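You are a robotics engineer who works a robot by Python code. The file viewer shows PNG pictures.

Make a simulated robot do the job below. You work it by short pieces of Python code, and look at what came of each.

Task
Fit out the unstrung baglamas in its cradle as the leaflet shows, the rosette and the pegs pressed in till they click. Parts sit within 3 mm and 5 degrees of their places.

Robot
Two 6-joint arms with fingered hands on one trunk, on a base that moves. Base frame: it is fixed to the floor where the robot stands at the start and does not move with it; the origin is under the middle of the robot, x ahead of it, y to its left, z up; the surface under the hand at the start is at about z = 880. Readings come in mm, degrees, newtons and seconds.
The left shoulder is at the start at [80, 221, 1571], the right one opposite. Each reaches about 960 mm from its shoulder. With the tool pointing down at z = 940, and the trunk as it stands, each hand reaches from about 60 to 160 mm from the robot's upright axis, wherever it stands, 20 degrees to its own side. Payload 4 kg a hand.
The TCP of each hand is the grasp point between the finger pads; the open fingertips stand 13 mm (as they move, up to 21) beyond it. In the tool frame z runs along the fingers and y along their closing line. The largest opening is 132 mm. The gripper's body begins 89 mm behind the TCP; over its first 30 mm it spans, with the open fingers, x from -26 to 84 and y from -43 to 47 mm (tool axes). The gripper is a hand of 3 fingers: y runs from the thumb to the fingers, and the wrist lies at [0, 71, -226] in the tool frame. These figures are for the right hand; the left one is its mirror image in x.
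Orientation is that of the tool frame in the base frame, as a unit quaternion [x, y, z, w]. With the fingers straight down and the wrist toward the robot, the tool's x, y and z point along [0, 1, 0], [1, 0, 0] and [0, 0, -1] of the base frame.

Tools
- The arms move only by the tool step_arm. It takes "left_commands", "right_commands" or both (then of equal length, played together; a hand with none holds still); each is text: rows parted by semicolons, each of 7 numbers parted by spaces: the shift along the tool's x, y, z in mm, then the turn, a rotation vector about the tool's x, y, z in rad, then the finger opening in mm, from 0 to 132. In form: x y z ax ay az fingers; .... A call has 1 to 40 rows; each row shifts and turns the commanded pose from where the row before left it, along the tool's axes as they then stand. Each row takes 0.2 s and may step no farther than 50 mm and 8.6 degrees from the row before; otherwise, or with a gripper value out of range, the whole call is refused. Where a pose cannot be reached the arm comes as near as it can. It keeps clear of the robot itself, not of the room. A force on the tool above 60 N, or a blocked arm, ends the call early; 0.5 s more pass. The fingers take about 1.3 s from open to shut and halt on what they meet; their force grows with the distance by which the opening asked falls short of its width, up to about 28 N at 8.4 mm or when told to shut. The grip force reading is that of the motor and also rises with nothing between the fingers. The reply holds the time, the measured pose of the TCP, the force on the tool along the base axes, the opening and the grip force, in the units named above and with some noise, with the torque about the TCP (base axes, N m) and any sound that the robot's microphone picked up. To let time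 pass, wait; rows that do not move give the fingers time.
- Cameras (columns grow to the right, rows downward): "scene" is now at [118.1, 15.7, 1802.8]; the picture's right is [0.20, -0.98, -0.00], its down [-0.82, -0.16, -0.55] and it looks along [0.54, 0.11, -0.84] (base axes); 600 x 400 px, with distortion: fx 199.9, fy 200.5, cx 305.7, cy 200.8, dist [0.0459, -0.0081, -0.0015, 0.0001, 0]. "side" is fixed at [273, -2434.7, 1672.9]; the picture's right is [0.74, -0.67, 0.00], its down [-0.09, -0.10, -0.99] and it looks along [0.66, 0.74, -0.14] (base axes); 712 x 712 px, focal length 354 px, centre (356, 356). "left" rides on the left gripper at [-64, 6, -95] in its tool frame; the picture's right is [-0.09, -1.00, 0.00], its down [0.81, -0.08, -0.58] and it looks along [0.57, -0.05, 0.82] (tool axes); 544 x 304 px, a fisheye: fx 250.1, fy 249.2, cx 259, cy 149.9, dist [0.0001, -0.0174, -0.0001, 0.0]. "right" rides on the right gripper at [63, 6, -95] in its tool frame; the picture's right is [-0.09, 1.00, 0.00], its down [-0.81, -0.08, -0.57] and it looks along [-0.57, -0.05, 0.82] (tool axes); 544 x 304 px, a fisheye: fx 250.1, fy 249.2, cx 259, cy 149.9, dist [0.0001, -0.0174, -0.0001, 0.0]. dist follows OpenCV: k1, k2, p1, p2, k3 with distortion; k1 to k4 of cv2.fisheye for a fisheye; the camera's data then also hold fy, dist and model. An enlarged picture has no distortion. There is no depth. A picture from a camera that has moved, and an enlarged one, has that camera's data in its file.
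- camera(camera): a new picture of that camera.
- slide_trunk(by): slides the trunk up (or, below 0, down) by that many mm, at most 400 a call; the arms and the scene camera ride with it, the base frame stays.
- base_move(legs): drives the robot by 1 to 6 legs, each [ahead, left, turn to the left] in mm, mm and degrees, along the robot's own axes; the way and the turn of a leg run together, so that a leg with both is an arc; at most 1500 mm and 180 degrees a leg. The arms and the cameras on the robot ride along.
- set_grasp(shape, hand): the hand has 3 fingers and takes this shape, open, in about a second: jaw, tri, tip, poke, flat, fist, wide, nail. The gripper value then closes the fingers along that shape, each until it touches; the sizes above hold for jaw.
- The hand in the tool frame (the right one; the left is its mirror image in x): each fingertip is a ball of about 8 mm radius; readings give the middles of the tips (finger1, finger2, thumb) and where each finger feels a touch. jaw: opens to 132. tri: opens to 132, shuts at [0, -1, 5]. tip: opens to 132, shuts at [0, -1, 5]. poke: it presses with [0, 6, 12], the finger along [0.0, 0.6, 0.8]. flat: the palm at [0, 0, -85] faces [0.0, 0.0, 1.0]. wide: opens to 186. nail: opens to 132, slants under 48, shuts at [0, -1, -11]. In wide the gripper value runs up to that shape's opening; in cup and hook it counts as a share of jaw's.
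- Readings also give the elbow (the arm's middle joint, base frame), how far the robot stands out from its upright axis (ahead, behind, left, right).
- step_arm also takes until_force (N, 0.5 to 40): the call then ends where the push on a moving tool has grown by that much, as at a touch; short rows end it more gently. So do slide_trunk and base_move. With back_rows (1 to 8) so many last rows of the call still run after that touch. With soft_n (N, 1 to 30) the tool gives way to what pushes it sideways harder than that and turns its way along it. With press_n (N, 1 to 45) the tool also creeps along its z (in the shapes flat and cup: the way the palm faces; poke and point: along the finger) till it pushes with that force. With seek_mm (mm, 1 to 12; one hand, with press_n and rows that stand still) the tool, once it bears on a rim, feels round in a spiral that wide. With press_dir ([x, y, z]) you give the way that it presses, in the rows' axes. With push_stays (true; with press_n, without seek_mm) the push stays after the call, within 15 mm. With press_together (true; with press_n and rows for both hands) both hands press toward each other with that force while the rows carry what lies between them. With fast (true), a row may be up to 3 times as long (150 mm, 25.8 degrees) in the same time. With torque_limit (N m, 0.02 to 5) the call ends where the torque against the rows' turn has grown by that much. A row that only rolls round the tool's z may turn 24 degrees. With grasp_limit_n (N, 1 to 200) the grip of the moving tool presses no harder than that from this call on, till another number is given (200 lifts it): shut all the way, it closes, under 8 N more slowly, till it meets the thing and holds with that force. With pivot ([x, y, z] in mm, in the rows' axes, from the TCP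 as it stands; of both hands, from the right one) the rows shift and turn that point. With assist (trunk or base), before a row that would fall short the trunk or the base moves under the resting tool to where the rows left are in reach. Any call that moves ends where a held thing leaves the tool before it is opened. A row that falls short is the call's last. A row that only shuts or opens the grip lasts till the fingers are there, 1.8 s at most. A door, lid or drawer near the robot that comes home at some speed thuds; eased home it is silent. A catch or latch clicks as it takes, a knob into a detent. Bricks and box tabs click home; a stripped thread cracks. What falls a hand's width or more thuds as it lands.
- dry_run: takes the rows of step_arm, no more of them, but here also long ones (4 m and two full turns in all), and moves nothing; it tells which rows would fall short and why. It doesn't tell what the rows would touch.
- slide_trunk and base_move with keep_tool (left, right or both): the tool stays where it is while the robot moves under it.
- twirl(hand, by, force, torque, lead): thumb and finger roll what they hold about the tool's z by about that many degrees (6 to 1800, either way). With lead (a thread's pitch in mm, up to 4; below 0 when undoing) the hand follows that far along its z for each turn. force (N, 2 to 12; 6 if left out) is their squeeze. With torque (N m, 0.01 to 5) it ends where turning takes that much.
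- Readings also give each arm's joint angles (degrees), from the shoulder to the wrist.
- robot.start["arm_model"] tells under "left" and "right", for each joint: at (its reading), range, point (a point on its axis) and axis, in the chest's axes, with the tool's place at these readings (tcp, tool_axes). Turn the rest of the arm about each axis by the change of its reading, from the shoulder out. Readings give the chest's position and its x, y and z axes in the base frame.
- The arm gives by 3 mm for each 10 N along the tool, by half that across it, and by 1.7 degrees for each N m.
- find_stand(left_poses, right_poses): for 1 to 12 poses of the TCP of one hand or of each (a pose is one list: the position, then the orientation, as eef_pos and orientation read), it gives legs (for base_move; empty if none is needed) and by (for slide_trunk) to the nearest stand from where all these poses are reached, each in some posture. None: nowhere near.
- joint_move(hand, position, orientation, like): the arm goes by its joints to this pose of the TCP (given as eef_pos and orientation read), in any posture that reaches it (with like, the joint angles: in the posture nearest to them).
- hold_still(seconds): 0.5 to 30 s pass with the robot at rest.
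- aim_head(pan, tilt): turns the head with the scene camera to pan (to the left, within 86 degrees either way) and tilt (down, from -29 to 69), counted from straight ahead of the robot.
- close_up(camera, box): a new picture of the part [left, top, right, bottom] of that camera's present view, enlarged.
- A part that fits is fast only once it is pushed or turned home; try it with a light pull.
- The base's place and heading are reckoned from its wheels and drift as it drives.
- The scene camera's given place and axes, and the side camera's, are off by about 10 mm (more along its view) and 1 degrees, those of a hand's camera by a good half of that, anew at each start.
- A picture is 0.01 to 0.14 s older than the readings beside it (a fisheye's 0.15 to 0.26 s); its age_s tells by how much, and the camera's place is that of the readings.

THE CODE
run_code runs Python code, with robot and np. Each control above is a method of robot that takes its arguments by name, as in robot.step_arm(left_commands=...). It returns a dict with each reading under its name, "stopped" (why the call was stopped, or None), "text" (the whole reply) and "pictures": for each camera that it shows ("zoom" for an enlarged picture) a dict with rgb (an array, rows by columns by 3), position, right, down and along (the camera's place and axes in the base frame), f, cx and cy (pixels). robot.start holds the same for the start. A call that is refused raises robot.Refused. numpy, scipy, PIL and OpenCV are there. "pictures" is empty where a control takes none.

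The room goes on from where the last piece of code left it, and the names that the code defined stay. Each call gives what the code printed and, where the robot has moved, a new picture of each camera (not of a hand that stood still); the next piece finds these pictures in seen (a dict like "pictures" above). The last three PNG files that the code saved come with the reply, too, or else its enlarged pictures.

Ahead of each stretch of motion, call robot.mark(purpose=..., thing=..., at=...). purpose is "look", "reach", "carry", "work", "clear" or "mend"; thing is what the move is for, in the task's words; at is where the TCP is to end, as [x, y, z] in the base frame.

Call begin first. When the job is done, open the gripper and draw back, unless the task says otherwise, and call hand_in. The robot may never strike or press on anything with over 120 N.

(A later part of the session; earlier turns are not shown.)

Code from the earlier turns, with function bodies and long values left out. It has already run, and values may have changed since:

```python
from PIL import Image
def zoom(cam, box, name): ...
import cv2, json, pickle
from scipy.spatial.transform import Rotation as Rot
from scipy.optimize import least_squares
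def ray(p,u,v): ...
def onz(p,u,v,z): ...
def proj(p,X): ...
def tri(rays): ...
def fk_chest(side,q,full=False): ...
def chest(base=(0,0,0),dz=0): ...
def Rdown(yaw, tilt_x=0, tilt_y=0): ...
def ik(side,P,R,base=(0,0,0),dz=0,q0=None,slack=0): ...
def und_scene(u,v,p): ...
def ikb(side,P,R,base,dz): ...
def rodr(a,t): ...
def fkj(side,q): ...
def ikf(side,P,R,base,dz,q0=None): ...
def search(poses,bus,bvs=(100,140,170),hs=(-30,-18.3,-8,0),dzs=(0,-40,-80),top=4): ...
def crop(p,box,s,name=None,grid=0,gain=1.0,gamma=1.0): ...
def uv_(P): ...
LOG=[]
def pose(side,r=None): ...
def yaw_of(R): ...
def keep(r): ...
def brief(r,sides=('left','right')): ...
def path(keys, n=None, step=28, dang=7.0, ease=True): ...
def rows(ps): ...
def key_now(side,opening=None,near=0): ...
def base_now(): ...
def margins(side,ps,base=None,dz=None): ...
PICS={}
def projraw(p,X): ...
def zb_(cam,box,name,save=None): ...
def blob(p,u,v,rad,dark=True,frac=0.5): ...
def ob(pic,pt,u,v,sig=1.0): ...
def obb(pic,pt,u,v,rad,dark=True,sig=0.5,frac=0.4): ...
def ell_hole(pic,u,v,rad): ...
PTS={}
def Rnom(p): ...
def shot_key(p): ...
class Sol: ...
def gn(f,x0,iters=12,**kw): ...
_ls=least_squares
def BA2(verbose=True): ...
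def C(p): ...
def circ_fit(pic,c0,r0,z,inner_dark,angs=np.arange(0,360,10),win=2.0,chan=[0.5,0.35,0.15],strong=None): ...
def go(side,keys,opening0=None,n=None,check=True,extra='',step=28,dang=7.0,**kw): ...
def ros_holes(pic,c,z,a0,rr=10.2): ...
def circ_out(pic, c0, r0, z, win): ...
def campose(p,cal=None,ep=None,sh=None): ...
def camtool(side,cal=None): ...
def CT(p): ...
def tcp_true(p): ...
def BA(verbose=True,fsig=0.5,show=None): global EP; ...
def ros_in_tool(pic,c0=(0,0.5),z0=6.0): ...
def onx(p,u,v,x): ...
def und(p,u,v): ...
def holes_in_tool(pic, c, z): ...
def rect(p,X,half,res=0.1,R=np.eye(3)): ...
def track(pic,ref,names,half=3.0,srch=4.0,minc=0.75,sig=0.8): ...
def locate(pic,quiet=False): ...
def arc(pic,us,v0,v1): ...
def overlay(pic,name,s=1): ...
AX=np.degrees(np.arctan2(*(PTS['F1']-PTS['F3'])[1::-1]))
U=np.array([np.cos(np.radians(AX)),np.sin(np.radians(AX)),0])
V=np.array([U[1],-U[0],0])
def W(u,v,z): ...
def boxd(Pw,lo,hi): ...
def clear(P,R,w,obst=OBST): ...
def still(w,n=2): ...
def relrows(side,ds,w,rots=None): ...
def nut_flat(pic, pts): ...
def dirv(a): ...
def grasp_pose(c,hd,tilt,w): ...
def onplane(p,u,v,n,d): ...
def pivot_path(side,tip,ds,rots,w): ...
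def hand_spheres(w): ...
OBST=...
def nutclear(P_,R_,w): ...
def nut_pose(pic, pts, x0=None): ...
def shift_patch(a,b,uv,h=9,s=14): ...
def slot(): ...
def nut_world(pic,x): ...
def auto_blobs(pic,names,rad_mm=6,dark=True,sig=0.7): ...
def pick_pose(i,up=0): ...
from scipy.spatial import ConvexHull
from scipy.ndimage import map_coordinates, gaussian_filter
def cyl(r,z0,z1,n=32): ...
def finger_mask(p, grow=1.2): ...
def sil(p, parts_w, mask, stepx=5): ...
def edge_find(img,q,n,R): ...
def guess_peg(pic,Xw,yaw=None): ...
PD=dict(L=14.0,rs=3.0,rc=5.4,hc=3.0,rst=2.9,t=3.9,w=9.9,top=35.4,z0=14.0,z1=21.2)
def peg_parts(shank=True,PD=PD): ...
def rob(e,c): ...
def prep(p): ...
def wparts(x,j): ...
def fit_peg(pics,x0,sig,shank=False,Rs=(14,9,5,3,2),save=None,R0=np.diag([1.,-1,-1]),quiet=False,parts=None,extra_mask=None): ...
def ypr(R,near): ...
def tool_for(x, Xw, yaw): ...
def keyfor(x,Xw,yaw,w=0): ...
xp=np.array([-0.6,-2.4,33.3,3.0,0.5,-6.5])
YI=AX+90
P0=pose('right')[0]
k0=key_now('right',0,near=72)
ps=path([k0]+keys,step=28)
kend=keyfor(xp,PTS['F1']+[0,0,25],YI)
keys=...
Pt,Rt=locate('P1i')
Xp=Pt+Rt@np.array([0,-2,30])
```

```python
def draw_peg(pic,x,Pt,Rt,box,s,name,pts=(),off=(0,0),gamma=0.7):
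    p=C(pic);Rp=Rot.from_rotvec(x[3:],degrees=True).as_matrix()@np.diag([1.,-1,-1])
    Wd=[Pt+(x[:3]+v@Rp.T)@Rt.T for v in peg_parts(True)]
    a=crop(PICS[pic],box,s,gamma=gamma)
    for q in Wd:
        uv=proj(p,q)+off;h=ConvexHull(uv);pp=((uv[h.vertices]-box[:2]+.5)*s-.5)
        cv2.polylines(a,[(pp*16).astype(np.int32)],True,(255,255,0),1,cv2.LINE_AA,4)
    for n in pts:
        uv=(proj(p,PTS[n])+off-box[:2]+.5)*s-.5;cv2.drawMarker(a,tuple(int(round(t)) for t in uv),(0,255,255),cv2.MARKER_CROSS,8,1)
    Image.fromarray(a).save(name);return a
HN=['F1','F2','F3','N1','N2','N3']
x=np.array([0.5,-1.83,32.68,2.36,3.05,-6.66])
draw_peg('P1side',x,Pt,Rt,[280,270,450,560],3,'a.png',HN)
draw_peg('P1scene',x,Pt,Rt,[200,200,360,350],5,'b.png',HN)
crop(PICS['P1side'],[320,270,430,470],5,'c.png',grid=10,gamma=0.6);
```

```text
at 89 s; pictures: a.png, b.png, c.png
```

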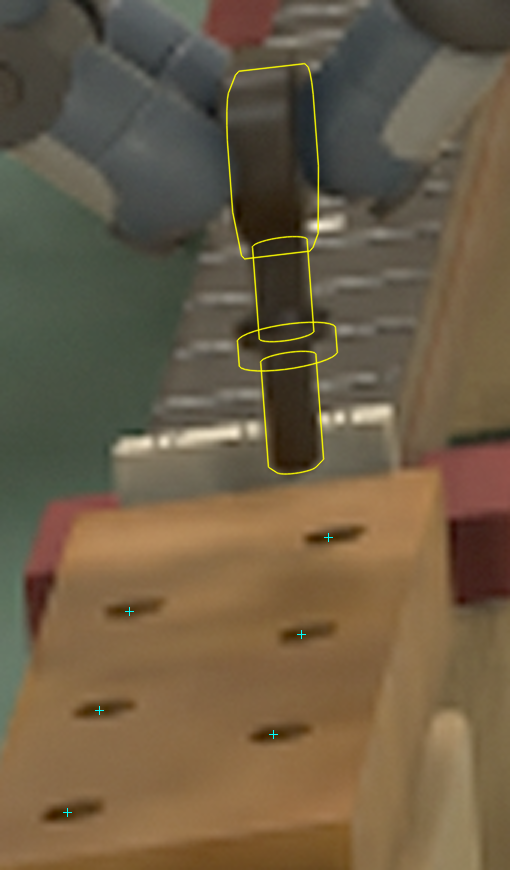

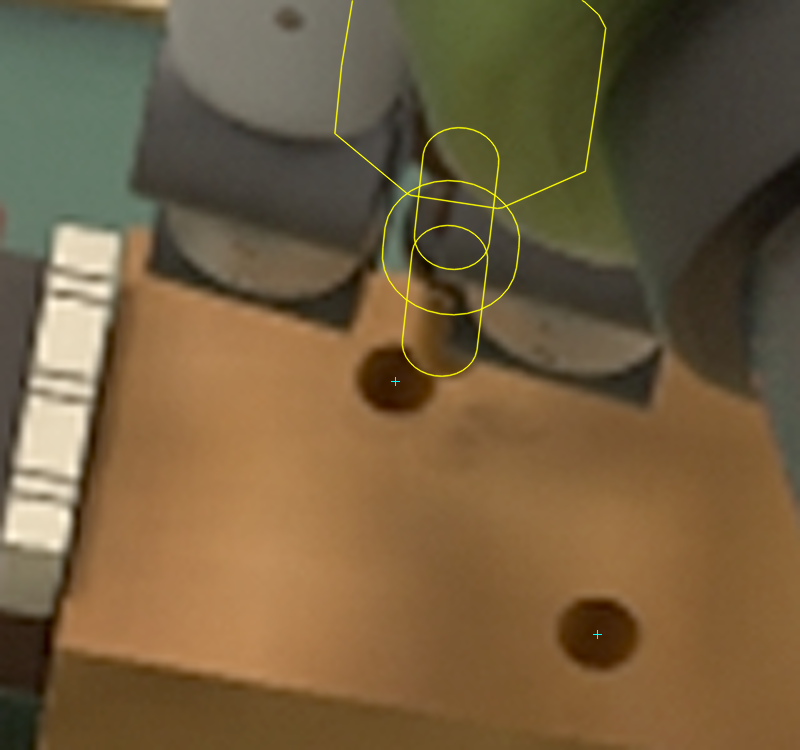

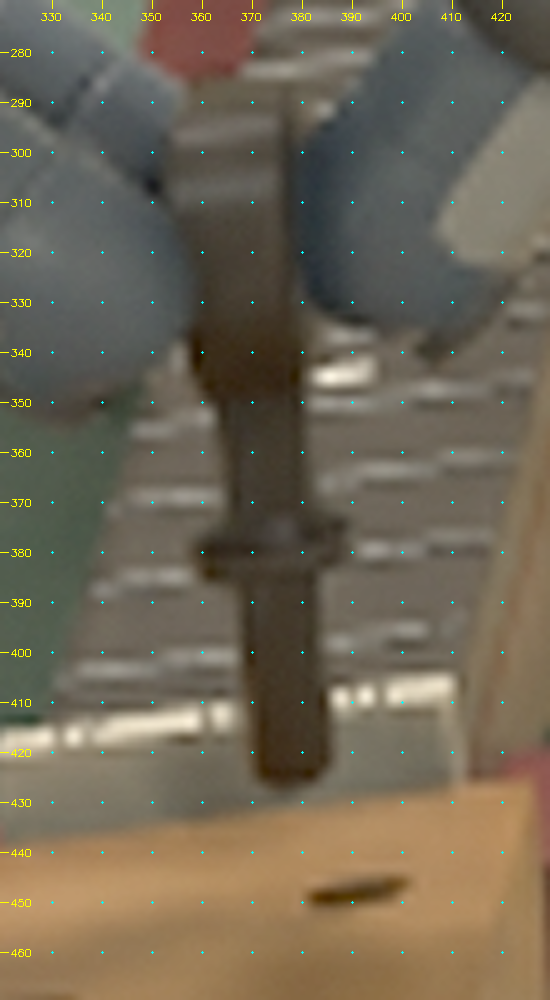

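```python
def ext_in_tool(pic,Pt,Rt,names,rad=3.6):
    # a fixed camera's picture, shifted onto the head's holes, expressed in the tool frame
    p=C(pic);d=[]
    for n in names:
        uv=proj(p,PTS[n]);im=gaussian_filter(PICS[pic]['rgb'].astype(float).sum(2),1.0)
        rr=rad*p['f']/((PTS[n]-p['position'])@p['along'])*1.5;x0,y0=int(uv[0]-rr),int(uv[1]-rr*(0.5 if p['cam']=='side' else 1));x1,y1=int(uv[0]+rr)+1,int(uv[1]+rr*(0.5 if p['cam']=='side' else 1))+1
        a=im[y0:y1,x0:x1];t=(np.median(a)+a.min())/2;w=np.clip(t-a,0,None)>0;yy,xx=np.nonzero(w);d.append([xx.mean()+x0-uv[0],yy.mean()+y0-uv[1]])
    d=np.array(d);m=np.median(d,0);print(pic,'shift',m,'spread',d.std(0))
    q=dict(p);q.update(cx=p['cx']+m[0],cy=p['cy']+m[1],position=Rt.T@(p['position']-Pt),right=Rt.T@p['right'],down=Rt.T@p['down'],along=Rt.T@p['along'],cam='right');return q
ps=ext_in_tool('P1side',Pt,Rt,HN);pc=ext_in_tool('P1scene',Pt,Rt,['F1','N1'])
ph=CT('P1h')
def Rp_(x): return Rot.from_rotvec(x[3:6],degrees=True).as_matrix()@np.diag([1.,-1,-1])
x=np.array([1.3,-1.83,30.7,2.36,0,-6.66])
for h in (35.6,1.5,-14,-16):
    X=x[:3]+Rp_(x)@[0,0,h];print(h,proj(ps,X),proj(pc,X),proj(ph,X))
print(np.linalg.norm(proj(ps,x[:3])-proj(ps,x[:3]+[0,0,1])),np.linalg.norm(proj(ps,x[:3])-proj(ps,x[:3]+[0,1,0])))
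crop(PICS['P1h'],[170,60,330,230],6,'c.png',grid=10,gamma=0.6);
```

```text
P1side shift [ 1.25 -0.35] spread [0.29 0.14]
P1scene shift [ 1.03 -1.7 ] spread [1.1  1.68]
35.6 [368.46 291.78] [303.52 199.29] [256.37 384.48]
1.5 [375.88 380.28] [293.45 245.16] [246.2  231.06]
-14 [379.24 420.36] [289.07 265.16] [242.99 182.57]
-16 [379.67 425.53] [288.51 267.7 ] [242.62 176.98]
2.6014162223178596 3.032373477062677
at 89 s; pictures: c.png
```

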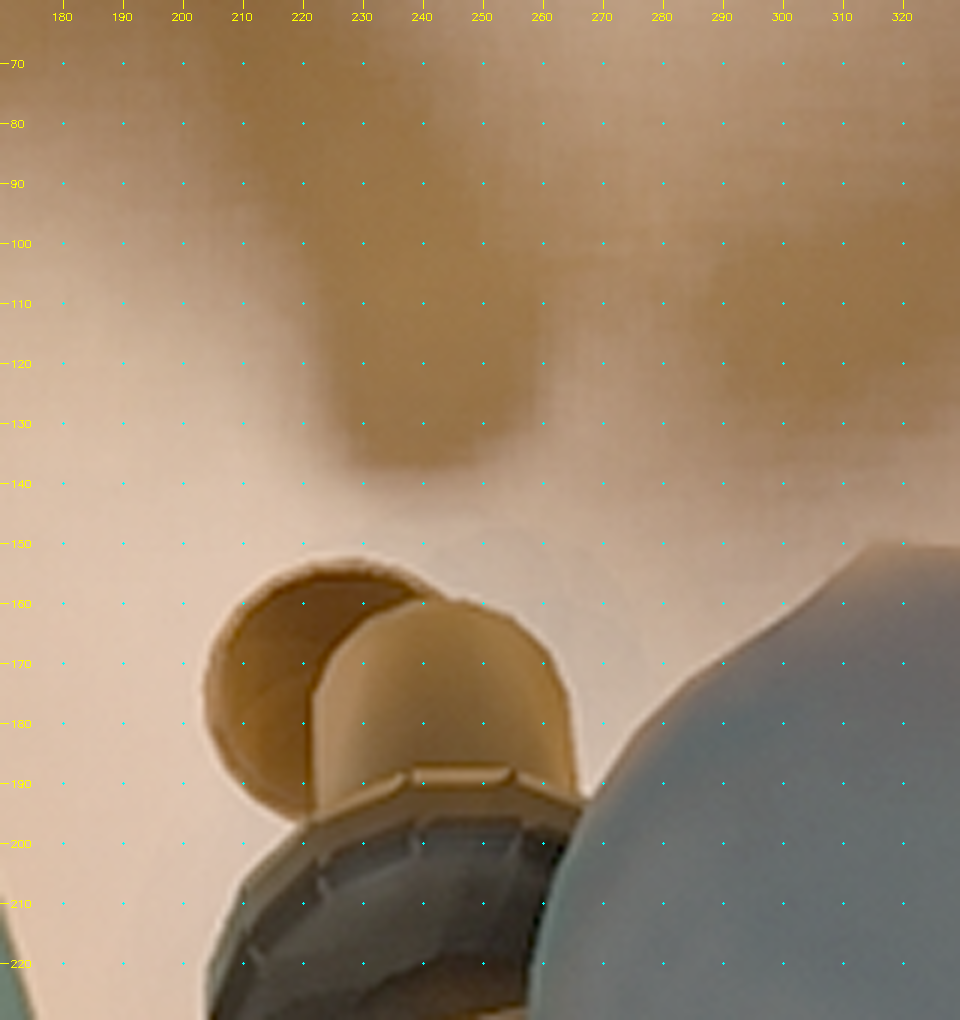

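```python
def joint(groups,PD0,free,sigs,Rs=(4,3,2,2),verbose=True):
    # groups: list of dict(cams=[(p,mask,img,scale,shiftsig)],x0,sig,shank)
    pd=dict(PD0);xs=[np.array(g['x0'],float) for g in groups];shf=[[np.zeros(2) for c in g['cams']] for g in groups]
    for R in Rs:
        T=[]
        for gi,g in enumerate(groups):
            parts=peg_parts(g['shank'],pd);Wd=[xs[gi][:3]+v@Rp_(xs[gi]).T for v in parts]
            for ci,(p,m,im,sc,ss) in enumerate(g['cams']):
                p2=dict(p);p2['cx']=p['cx']+shf[gi][ci][0];p2['cy']=p['cy']+shf[gi][ci][1]
                S_=sil(p2,Wd,m,4);n=np.array([s[4] for s in S_]);X=np.array([Wd[k][i]*(1-t)+Wd[k][j]*t for k,i,j,t,_ in S_]);q=proj(p2,X);d,gg=edge_find(im,q,n,max(2,R*sc))
                T.append((gi,ci,p,S_,q+d[:,None]*n,n,np.clip(gg/4,0,1),ss))
        def unpack(z):
            pd2=dict(pd);pd2.update(zip(free,z[:len(free)]));k=len(free);xx=[];sh=[]
            for g in groups:
                xx.append(z[k:k+6]);k+=6;s_=[]
                for c in g['cams']: s_.append(z[k:k+2]);k+=2
                sh.append(s_)
            return pd2,xx,sh
        def f(z):
            pd2,xx,sh=unpack(z);o=[(z[:len(free)]-[PD0[k] for k in free])/np.array(sigs)]
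            PP={s:peg_parts(s,pd2) for s in (True,False)}
            for gi,ci,p,S_,q,n,w,ss in T:
                parts=PP[groups[gi]['shank']];L=np.array([parts[k][i]*(1-t)+parts[k][j]*t for k,i,j,t,_ in S_])
                o.append(rob(((proj(p,xx[gi][:3]+L@Rp_(xx[gi]).T)+sh[gi][ci]-q)*n).sum(1)*w/1.5,0.7));o.append(sh[gi][ci]/ss)
            for g,x_ in zip(groups,xx): o.append((x_-g['x0'])/np.array(g['sig']))
            return np.concatenate(o)
        z0=np.concatenate([[pd[k] for k in free]]+[np.concatenate([xs[gi]]+shf[gi]) for gi in range(len(groups))])
        s=_ls(f,z0);pd,xs,shf=unpack(s.x)
    if verbose: print({k:round(float(pd[k]),2) for k in free});[print(x_,sh) for x_,sh in zip(xs,shf)]
    return pd,xs,shf
def cam_(n,grow=1.2):
    p=CT(n);return (p,finger_mask(p,grow),prep(p),p['f']/900,0.01)
def showfit(p,x,pd,shank,box,s,name,sh=(0,0),gamma=0.6,extra=()):
    a=crop(p,box,s,gamma=gamma);p2=dict(p);p2['cx']=p['cx']+sh[0];p2['cy']=p['cy']+sh[1]
    Wd=[x[:3]+v@Rp_(x).T for v in peg_parts(shank,pd)];S_=sil(p2,Wd,np.zeros(p['rgb'].shape[:2],np.uint8),3)
    X=np.array([Wd[k][i]*(1-t)+Wd[k][j]*t for k,i,j,t,_ in S_])
    for uv in (proj(p2,X)-box[:2]+.5)*s-.5: cv2.circle(a,(int(round(uv[0])),int(round(uv[1]))),1,(255,255,0),-1)
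    for E in extra:
        for uv in (proj(p2,E)-box[:2]+.5)*s-.5: cv2.circle(a,(int(round(uv[0])),int(round(uv[1]))),1,(0,255,255),-1)
    if name: Image.fromarray(a).save(name)
    return a
PD1=dict(PD);PD1.update(L=16.0,top=36.3,rc=5.5)
ps['state']=PICS['P1h']['state']
ms=np.zeros(ps['rgb'].shape[:2],np.uint8);ms[295:345,:]=1
G=[dict(cams=[cam_('P1h'),(ps,ms,prep(ps),0.8,2.0)],x0=np.array([1.2,-1.7,30.7,2.36,0,-7.5]),sig=[2,2,2,3,3,4],shank=True)]
pd,xs,shf=joint(G,PD1,['L','top','rc','hc','rs'],[1,1,.3,.7,.3],Rs=(5,4,3,2))
a=showfit(G[0]['cams'][0][0],xs[0],pd,True,[170,130,340,470],3,'a.png')
a=showfit(ps,xs[0],pd,True,[330,270,420,440],5,'b.png',shf[0][1])
```

```text
{'L': 16.19, 'top': 35.5, 'rc': 5.34, 'hc': 2.31, 'rs': 2.86}
[ 1.19 -1.7  30.38  2.74  0.86 -5.74] [array([-0., -0.]), array([-1.36, -0.72])]
at 89 s; pictures: a.png, b.png
```

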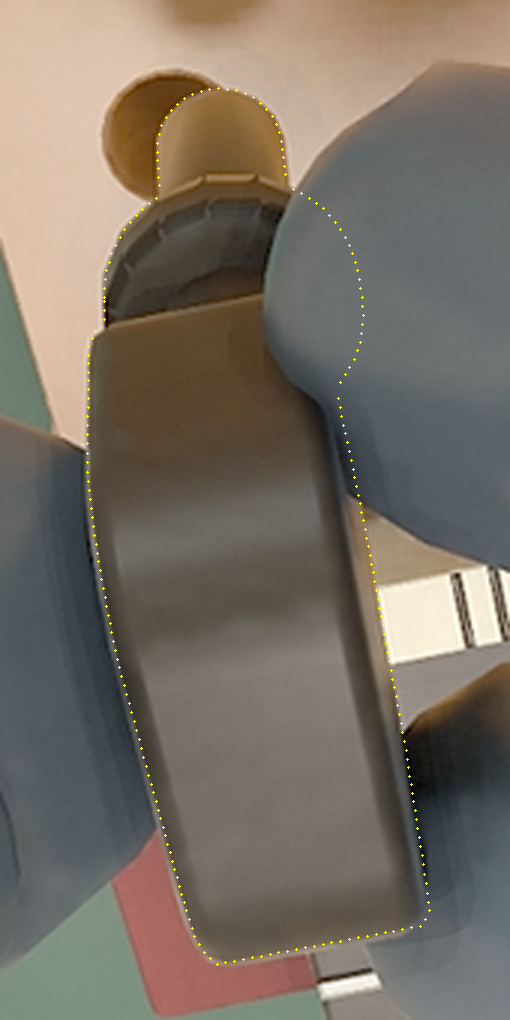

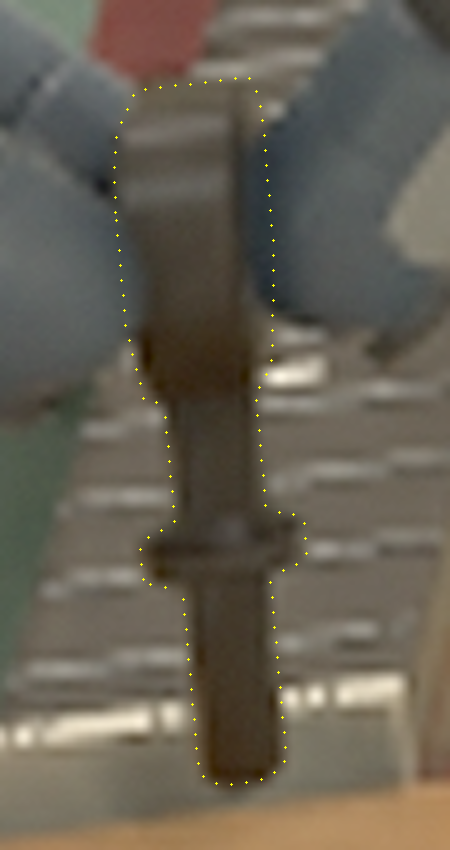

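```python
PD.update(L=16.2,rs=2.9,hc=2.5)
xp=xs[0].copy()
def hole_fit(pic,x,c0,nrm,r=3.4,free_r=False,Rs=(10,6,3,2),save=None,others=()):
    # the hole's centre in the tool frame, kept in the plane through c0 with normal nrm
    p=CT(pic);im=prep(p);m=finger_mask(p)
    for v in peg_parts(True):
        uv=proj(p,x[:3]+v@Rp_(x).T);h=ConvexHull(uv);mm=np.zeros_like(m);cv2.fillConvexPoly(mm,uv[h.vertices].round().astype(np.int32),1);m|=cv2.dilate(mm,np.ones((5,5),np.uint8))
    e1=np.cross(nrm,[0,1,0]);e1/=np.linalg.norm(e1);e2=np.cross(nrm,e1);th=np.radians(np.arange(0,360,6))[:,None];z=np.array([0,0,r])
    def ring(z): return c0+z[0]*e1+z[1]*e2+z[2]*(np.cos(th)*e1+np.sin(th)*e2)
    for R in Rs:
        q=proj(p,ring(z));t=np.roll(q,-1,0)-np.roll(q,1,0);n=np.c_[t[:,1],-t[:,0]];n/=np.linalg.norm(n,axis=1)[:,None]
        d,g=edge_find(im,q,n,max(2,R*p['f']/900));q2=q+d[:,None]*n
        ok=np.array([m[int(np.clip(b,0,m.shape[0]-1)),int(np.clip(a,0,m.shape[1]-1))]==0 for a,b in q2])
        s=_ls(lambda z:np.r_[rob((((proj(p,ring(z))-q2)*n).sum(1)*np.clip(g/4,0,1))[ok],max(0.7,R/5)),z[:2]/2,(z[2]-r)/(0.5 if free_r else 0.02)],z);z=s.x
    c=c0+z[0]*e1+z[1]*e2
    if save:
        uv=proj(p,c).astype(int);w=int(p['f']/9);box=np.clip([uv[0]-w,uv[1]-w//2-10,uv[0]+w,uv[1]+w*3//2],0,p['rgb'].shape[0])
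        showfit(p,x,PD,True,list(box),4,save,extra=[ring(z)])
    print('hole',c,'r %.2f'%z[2],'n',ok.sum(),'moved',z[:2]);return c
c0=Rt.T@(PTS['F1']-Pt);up=Rt.T@[0,0,1.];print(c0)
c=hole_fit('P1h',xp,c0,up,free_r=True,save='a.png')
tip=xp[:3]+Rp_(xp)@[0,0,-PD['L']];d=Rt@(c-tip);print('tip->hole world',d,'uv',d@U,d@V)
Rw=Rt@Rot.from_rotvec(xp[3:],degrees=True).as_matrix();print('peg in world',ypr(Rw,162))
```

```text
[-1.84 -5.1  56.78]
hole [-2.5  -5.41 56.77] r 3.46 n 32 moved [-0.65  0.31]
tip->hole world [  3.85   2.56 -10.32] uv 3.619578134554331 2.8799518338169476
peg in world [161.07   0.04   0.46]
at 89 s; pictures: a.png
```

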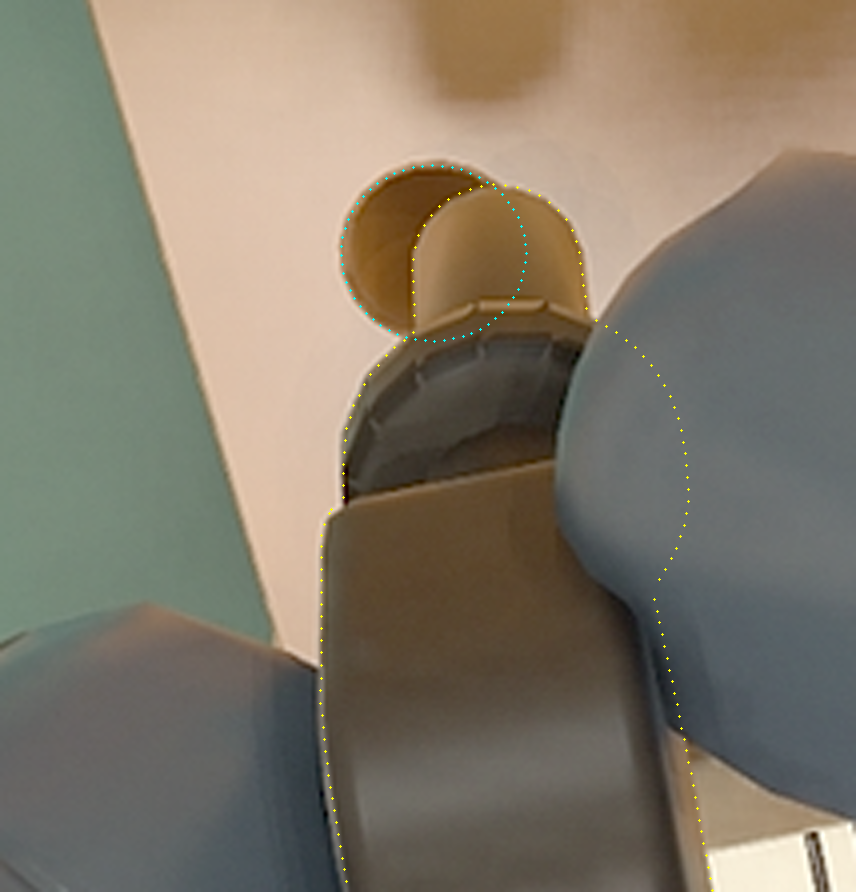

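```python
h=d*[1,1,0]
r=keep(robot.step_arm(right_commands=relrows('right',[h*0.65+[0,0,-4],h*0.35+[0,0,-4]],0,rots=[[0,0,np.radians(0.7)],[0,0,np.radians(0.4)]])+still(0,2)));brief(r,('right',))
zb_('right',[195,55,325,185],'P1j');zb_('right',[150,10,390,250],'P1k')
def side_shot(name,X,hw=12,save=None):
    r=robot.camera(camera='side');p=dict(r['pictures']['side']);p['cam']='side';uv=np.ravel(projraw(p,X))
    return zb_('side',[uv[0]-hw,uv[1]-hw,uv[0]+hw,uv[1]+hw],name,save)
side_shot('P1s2',PTS['F1']+[0,0,20],8,'b.png')
auto_blobs('P1k',['F2','N1'],4);auto_blobs('P1k',['dot1','dot2'],4.5,False);Pt,Rt=locate('P1k')
x2=fit_peg(['P1j'],xp,[1,1,.2,1,1,1],shank=True,Rs=(4,3,2))
c=hole_fit('P1j',x2,Rt.T@(PTS['F1']-Pt),Rt.T@[0,0,1.],r=3.46,save='a.png')
tip=x2[:3]+Rp_(x2)@[0,0,-PD['L']];d=Rt@(c-tip);print('tip->hole world',d,'uv',d@U,d@V)
```

```text
t 89.8 stopped None
  right [ 749.5 -148.6 1011.1] yaw 156.3 z [-0.04  0.03 -1.  ] F [0.4, 0.4, 0.1] T [0.01, -0.01, 0.01] w 3.6 g 6.2 q [-25.5, 25.1, 0.0, 70.3, -20.0, -63.5, -145.2]
  > left_mean force: [0.29, -0.18, -0.05]
  > right_mean force: [-0.14, -0.27, 0.36]
  > right_touch: [[10.8, 3.2, 4.8], [-7.9, 5.7, 5.5], [1.5, -3.3, 4.3]]
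  > right joints allow a turn about the tool's z of: [90.0, -20.0]
P1j f 971 (544, 544)
P1k f 455 (544, 544)
P1s2 f 5661 (712, 712)
F2 [-0.7 -1.9]; N1 [-2.6  2.6]; 
dot1 [-1.5 -1.5]; dot2 [-1.2 -1.8]; 
shot [ 0.36  0.36 -0.65 -0.03  0.03 -0.03] max res 4.4 tcp [ 748.78 -147.69 1011.29] reading [749.5, -148.6, 1011.1]
peg [ 1.19 -1.69 30.39  2.76  0.64 -5.71] +- [0.11 0.04 0.19 0.1  0.19 0.31] res 0.13 n 70
hole [ 1.53 -1.48 50.16] r 3.46 n 30 moved [-0.75  0.02]
tip->hole world [-1.15  0.31 -3.53] uv -0.05769199055881747 -1.1901087315571774
at 90 s; pictures: scene, right, side, b.png, a.png
```

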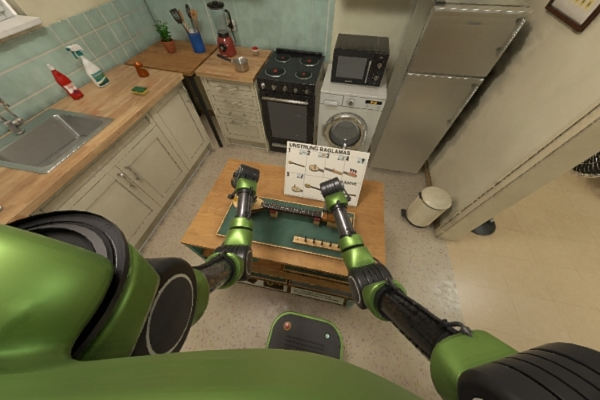

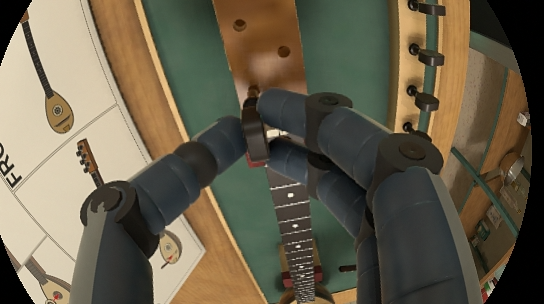

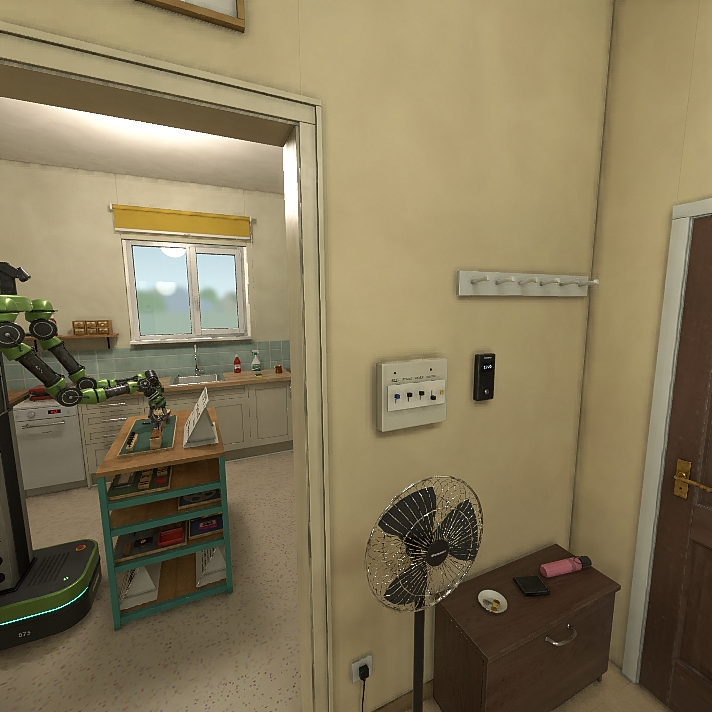

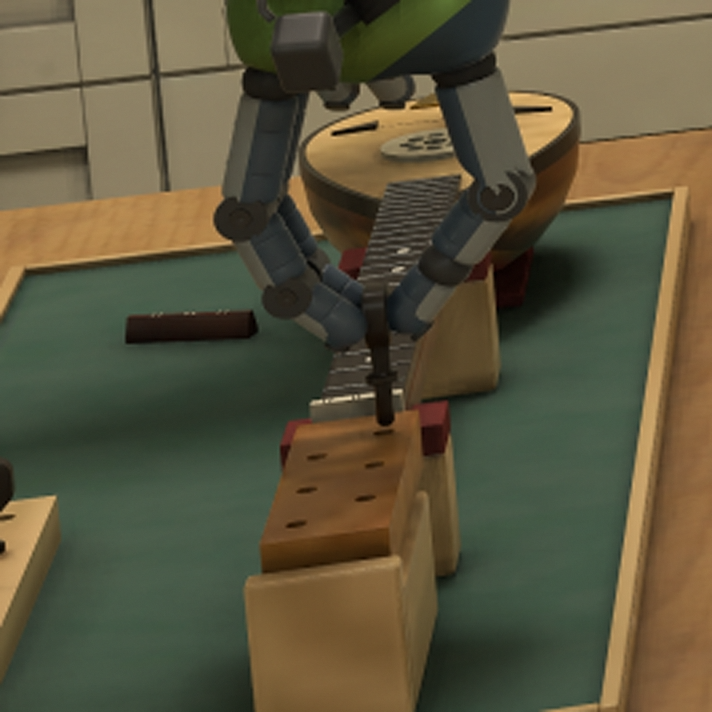

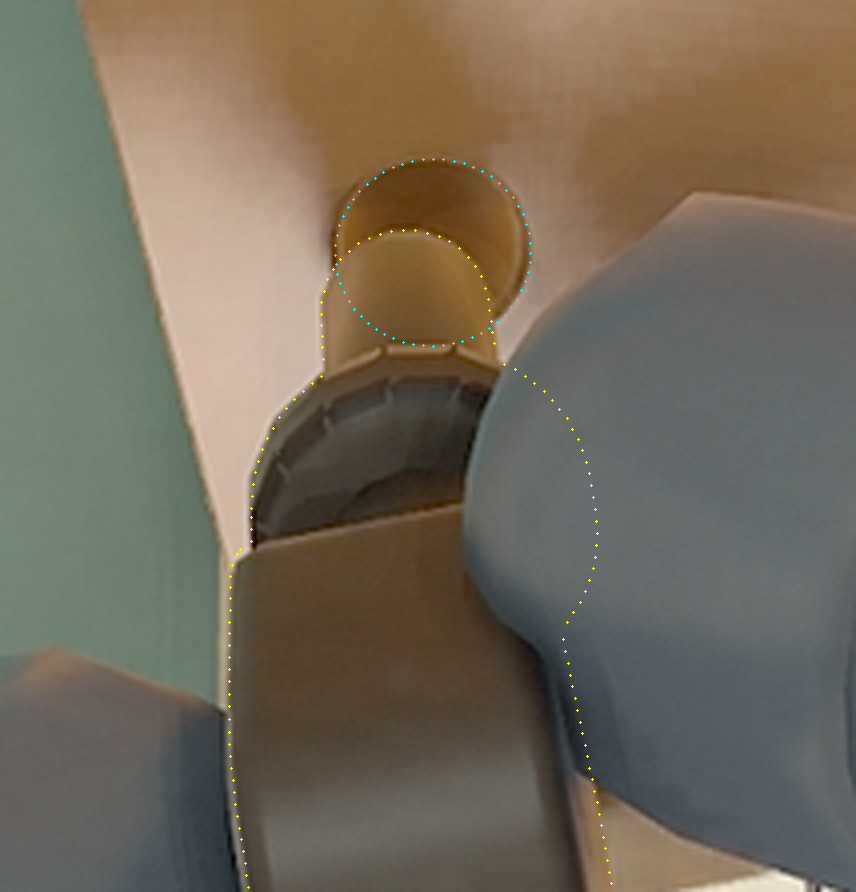

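```python
h=d*[1,1,0]
r=keep(robot.step_arm(right_commands=relrows('right',[h+[0,0,-1.5]]+[[0,0,-1.5]]*2+[[0,0,-2.0]]*3,0)+still(0,2),until_force=3));brief(r,('right',))
zb_('right',[195,55,325,185],'P1l');side_shot('P1s3',PTS['F1']+[0,0,20],8,'b.png')
x3=fit_peg(['P1l'],x2,[1,1,.2,1,1,1],shank=False,Rs=(4,3,2),save='a.png')
```

```text
t 91.8 stopped stopped in row 7 (right hand): the force on the tool changed by as much as was asked; the commanded pose now lies on the row's line, as far along as the tool got
  right [ 750.6 -148.3 1002.6] yaw 156.3 z [-0.04  0.03 -1.  ] F [0.4, -1.2, -0.9] T [0.0, -0.02, 0.01] w 3.3 g 5.8 q [-25.5, 25.2, 0.0, 68.6, -20.3, -62.0, -144.6]
  > right_touch: [[11.4, 3.1, 4.1], [-8.0, 5.0, 4.9], [0.5, -2.9, 4.0]]
  > right joints allow a turn about the tool's z of: [80.0, -20.0]
  > stopped in row 7 (right hand): the force on the tool changed by as much as was asked; the commanded pose now lies on the row's line, as far along as the tool got
P1l f 971 (544, 544)
P1s3 f 5661 (712, 712)
peg [ 1.13 -1.47 30.4   2.24  0.58 -6.03] +- [0.11 0.07 0.19 0.18 0.29 0.33] res 0.16 n 58
at 92 s; pictures: scene, right, side, b.png, a.png
```

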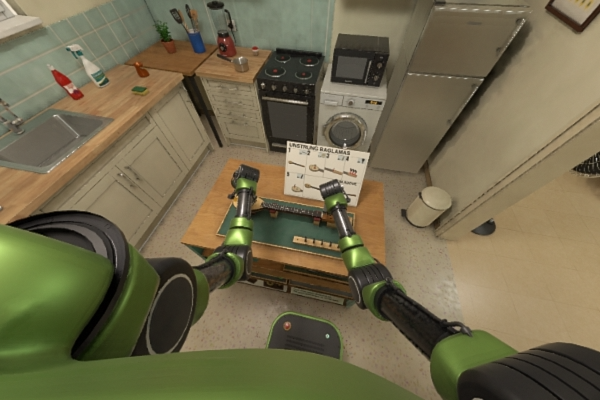

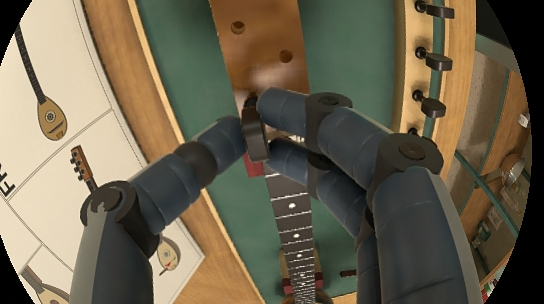

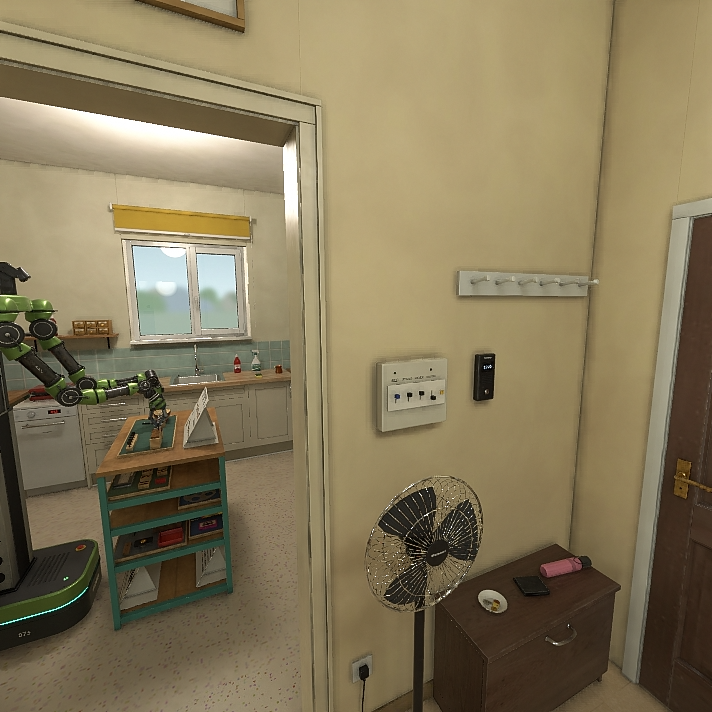

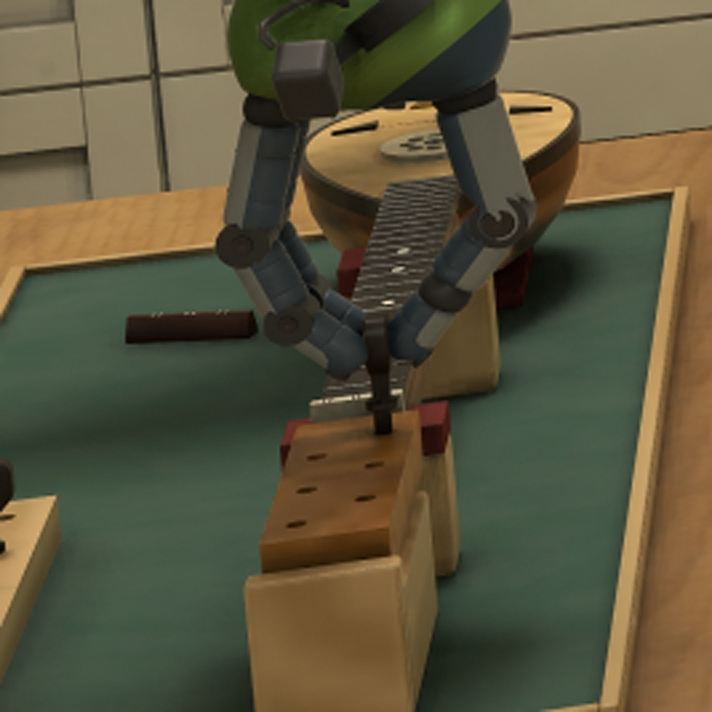

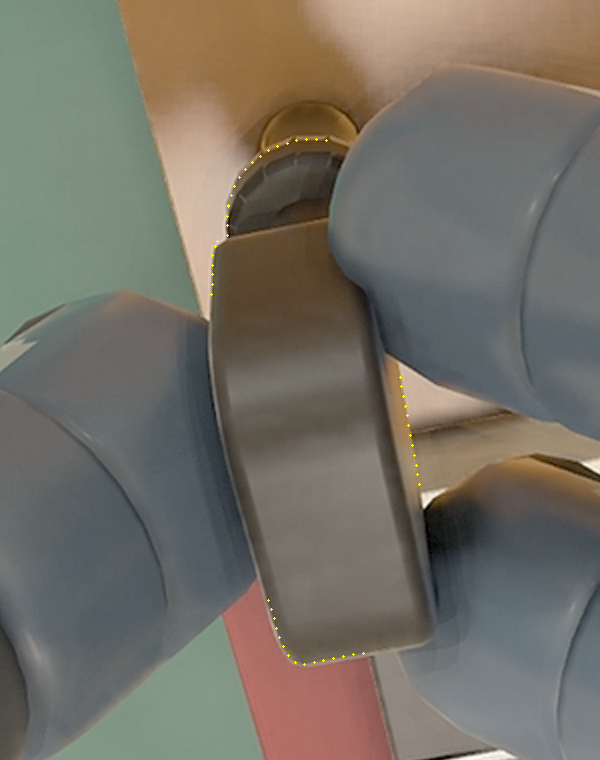

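```python
robot.mark(purpose='work',thing='peg 1',at=list(map(float,PTS['F1']+[0,0,30.5])))
r=keep(robot.step_arm(right_commands=relrows('right',[[0,0,-2.0]]*7,0)+still(0,2),until_force=7));brief(r,('right',))
zb_('right',[195,55,325,185],'P1m');side_shot('P1s4',PTS['F1']+[0,0,20],8)
crop(PICS['P1s4'],[300,300,460,470],4,'b.png',grid=10,gamma=0.7)
x4=fit_peg(['P1m'],x3,[1,1,1,1,1,2],shank=False,Rs=(8,4,3,2),save='a.png')
```

```text
t 93.8 stopped None
  right [ 750.5 -146.9  992.4] yaw 156.3 z [-0.04  0.02 -1.  ] F [-0.3, 2.4, 4.9] T [0.0, 0.03, -0.04] w 3.1 g 6.0 q [-25.5, 25.5, 0.0, 66.3, -20.6, -60.0, -143.7]
  > left_mean force: [-0.14, 0.05, 0.35]
  > right_mean force: [0.59, 1.31, 4.22]
  > right_touch: [[10.2, 3.5, 5.0], [-4.8, 4.5, 1.7], [1.9, -2.3, 4.6]]
  > right joints allow a turn about the tool's z of: [80.0, -20.0]
P1m f 971 (544, 544)
P1s4 f 5661 (712, 712)
peg [ 0.74 -0.55 30.29 -0.33  0.58 -8.72] +- [0.37 0.12 0.85 0.36 0.36 0.65] res 0.33 n 47
at 94 s; pictures: scene, right, side, b.png, a.png
```

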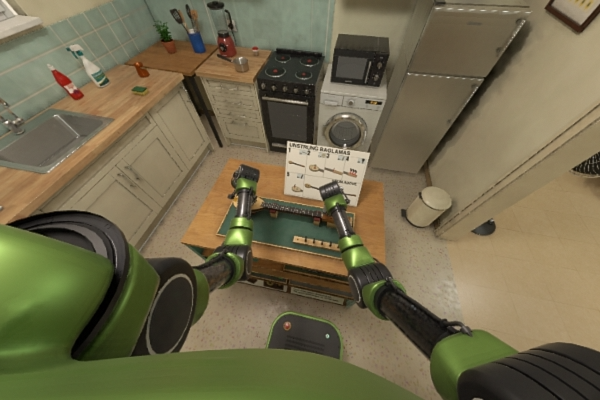

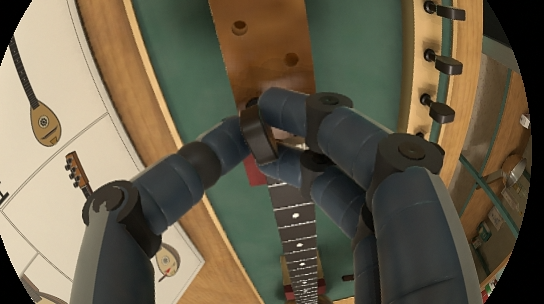

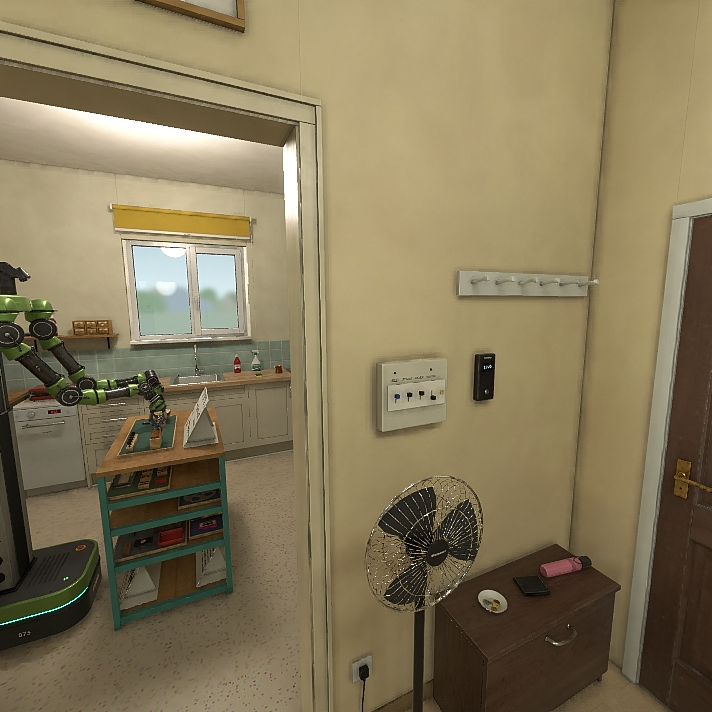

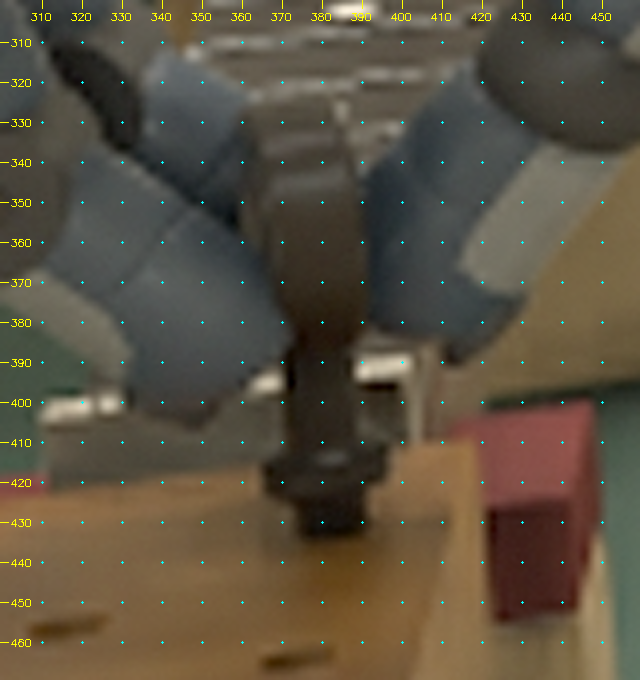

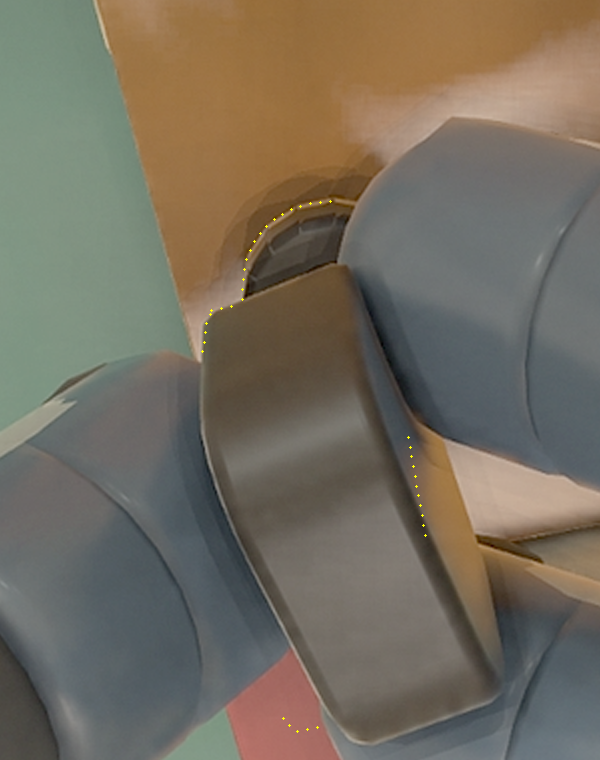

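```python
print(r['right_fingertips'])
zb_('right',[150,10,390,250],'P1n','b.png')
auto_blobs('P1n',['F2','N1'],4);auto_blobs('P1n',['dot1','dot2'],4.5,False);Pt,Rt=locate('P1n')
g=guess_peg('P1n',PTS['F1']+[0,0,3],YI+14);print(g)
x4=fit_peg(['P1m'],g,[1,1,1,2,2,5],shank=False,Rs=(14,10,8,4,3,2),save='a.png')
print('peg in world',Pt+Rt@x4[:3]-PTS['F1'],ypr(Rt@Rot.from_rotvec(x4[3:],degrees=True).as_matrix(),162))
```

```text
[[12.3, 9.9, 5.1], [-12.2, 7.3, 2.9], [0.0, -7.6, 2.8]]
P1n f 455 (544, 544)
F2 [-1.5 -1.8]; N1 [-1.8  3.2]; 
dot1 [-1.3  2.8]; dot2 [-1.   2.7]; 
shot [ 0.38 -0.54  1.01  0.03  0.04 -0.07] max res 3.1 tcp [ 749.44 -146.81  990.54] reading [750.5, -146.9, 992.4]
[  3.25   0.14  26.44   2.59   0.8  -19.7 ]
peg [  2.73  -0.02  25.92   2.68  -0.94 -17.57] +- [0.31 0.09 0.74 0.28 0.29 0.56] res 0.22 n 40
peg in world [0.38 0.4  3.52] [173.92   0.33  -1.66]
at 94 s; pictures: b.png, a.png
```

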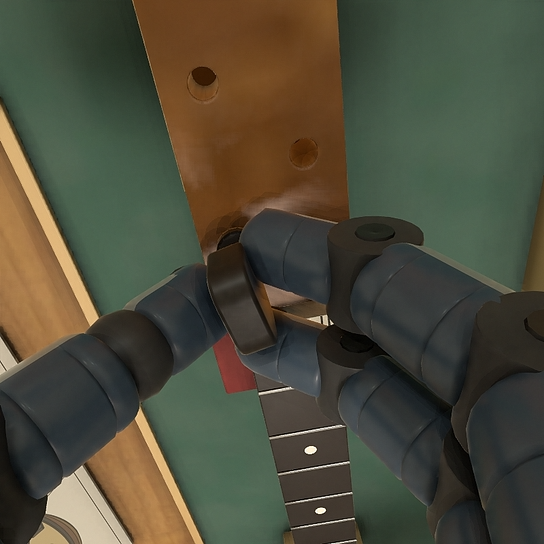

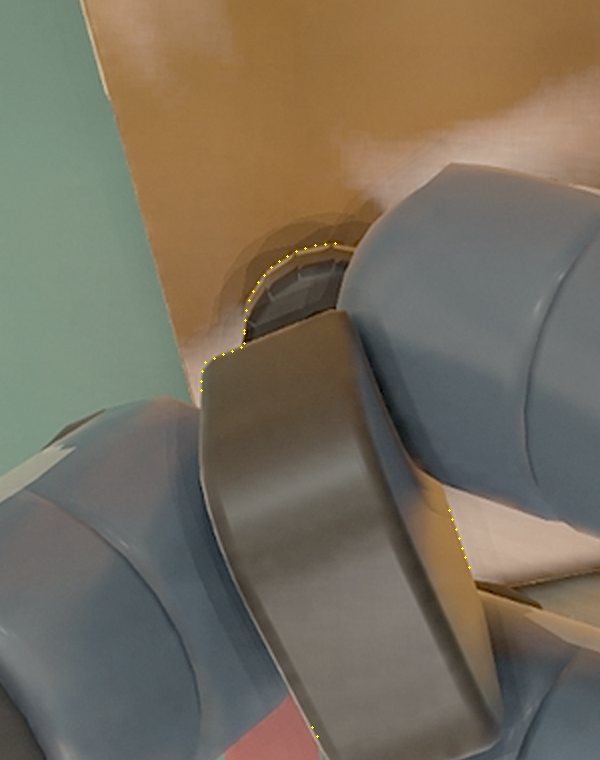

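```python
for L_ in LOG:
    for s in ('left','right'):
        w=L_.get(s+'_gripper_width')
        if w is not None and w<3.0:
            print(L_['time_s'],s,'w',w,'g',L_[s+'_grip_force'],'F',L_[s+'_ft_force'],'tips',L_[s+'_fingertips'],L_.get(s+'_touch'),[l for l in L_['text'].split('\n') if 'heard' in l])
```

```text
40.0 left w 0.0 g 28.2 F [-0.1, 0.3, -0.7] tips [[-12.1, 0.7, 2.7], [11.7, 0.1, 3.9], [-0.1, 0.8, -0.1]] None []
42.2 left w 0.0 g 28.1 F [-4.7, -1.7, 16.7] tips [[-12.3, -0.1, 1.6], [11.9, -2.7, 1.8], [-0.1, 0.8, -0.1]] None ['heard: snap']
64.6 right w 1.8 g 4.1 F [1.0, 0.7, 1.3] tips [[12.4, 7.3, 5.3], [-11.6, 8.0, 5.5], [-0.4, -10.1, 4.2]] [[11.6, 0.7, 5.8], [-11.7, 1.8, 4.9], [-0.2, -5.5, 6.0]] []
65.7 right w 1.5 g 4.0 F [-0.3, -0.1, 0.2] tips [[12.4, 7.3, 5.3], [-11.6, 8.0, 5.5], [-0.4, -10.1, 4.2]] [[12.0, 1.4, 4.3], [-12.1, 1.2, 5.2], [0.1, -5.1, 4.1]] []
70.6 right w 0.0 g 4.5 F [0.2, -0.5, 0.8] tips [[12.5, 6.8, 5.7], [-12.6, 6.7, 5.3], [-0.3, -10.2, 5.5]] [[11.8, 1.1, 5.9], [-11.6, 0.7, 5.3], [0.6, -4.6, 4.9]] []
72.9 right w 1.3 g 4.8 F [0.0, -0.5, 0.8] tips [[11.9, 7.3, 4.3], [-12.3, 7.7, 5.0], [0.7, -11.0, 3.8]] [[11.7, 2.0, 7.5], [-10.5, 1.3, 6.1], [0.2, -4.3, 5.0]] []
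76.3 right w 0.1 g 4.2 F [-0.8, 1.1, 0.3] tips [[12.0, 4.7, 3.8], [-12.7, 4.6, 4.7], [1.0, -5.2, 2.0]] None []
77.7 right w 0.1 g 5.1 F [-0.5, -1.4, 4.7] tips [[12.0, 4.7, 3.8], [-12.7, 4.6, 4.7], [-0.1, -4.5, 3.2]] [None, None, [-0.3, -2.0, 9.2]] []
at 94 s; pictures: none, as the robot has not moved
```

```python
robot.mark(purpose='mend',thing='peg 1',at=list(map(float,PTS['F1']+[0,0,32])))
a=np.radians(-12.5)
r=keep(robot.step_arm(right_commands=relrows('right',[[0,0,2.0],[0,0,0.8],[0,0,0]],0,rots=[[0,0,a*0.15],[0,0,a*0.5],[0,0,a*0.35]])+still(0,2),pivot=[2.7,0.0,26.0]));brief(r,('right',));print(r['right_fingertips'])
def look_head(tag,holes=('F2','N1'),box=[195,65,325,195]):
    zb_('right',box,tag+'z');zb_('right',[150,10,390,250],tag+'w')
    if holes: auto_blobs(tag+'w',list(holes),4)
    auto_blobs(tag+'w',['dot1','dot2'],4.5,False);return locate(tag+'w')
def peg_world(x,Pt,Rt,H):
    o=Pt+Rt@x[:3]-PTS[H];a=ypr(Rt@Rot.from_rotvec(x[3:],degrees=True).as_matrix(),162);print('collar - hole: u %.2f v %.2f z %.2f; yaw err %.1f, lean'%(o@U,o@V,o[2],a[0]-YI),a[1:]);return o,a
Pt,Rt=look_head('P1o')
x5=fit_peg(['P1oz'],x4,[1,1,1,1,1,5],shank=False,Rs=(10,8,4,3,2),save='a.png');peg_world(x5,Pt,Rt,'F1')
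Image.fromarray(PICS['P1ow']['rgb']).save('b.png')
```

```text
t 94.9 stopped None
  right [ 750.7 -147.1  992.4] yaw 143.9 z [-0.04  0.03 -1.  ] F [0.4, 1.6, 3.2] T [-0.06, 0.0, 0.04] w 3.0 g 5.7 q [-26.6, 26.9, 0.0, 64.1, -27.6, -64.9, -129.4]
  > left_mean force: [-0.18, -0.31, 0.29]
  > right_mean force: [0.65, 0.22, 2.4]
  > right_touch: [[9.5, 4.2, 4.9], [-6.0, 3.8, 1.6], [3.8, -1.5, 4.3]]
  > right joints allow a turn about the tool's z of: [70.0, -30.0]
[[11.7, 8.8, 5.3], [-12.0, 7.9, 4.0], [0.0, -7.6, 2.8]]
P1oz f 981 (544, 544)
P1ow f 455 (544, 544)
F2 [ 4.8 -5.4]; N1 [-1.   3.3]; 
blob miss 360.58669699738715 432.52832479394345
blob miss 385.3134441088414 491.8196341085742

shot [-0.4   0.71 -1.07  0.    0.03 -0.08] max res 6.5 tcp [ 750.42 -147.85  991.95] reading [750.7, -147.1, 992.4]
peg [  3.03  -0.2   25.8    3.06  -0.5  -27.26] +- [0.36 0.11 0.83 0.31 0.26 1.07] res 0.16 n 34
collar - hole: u -0.14 v 1.05 z 5.03; yaw err 9.1, lean [ 0.79 -1.38]
at 95 s; pictures: scene, right, side, a.png, b.png
```

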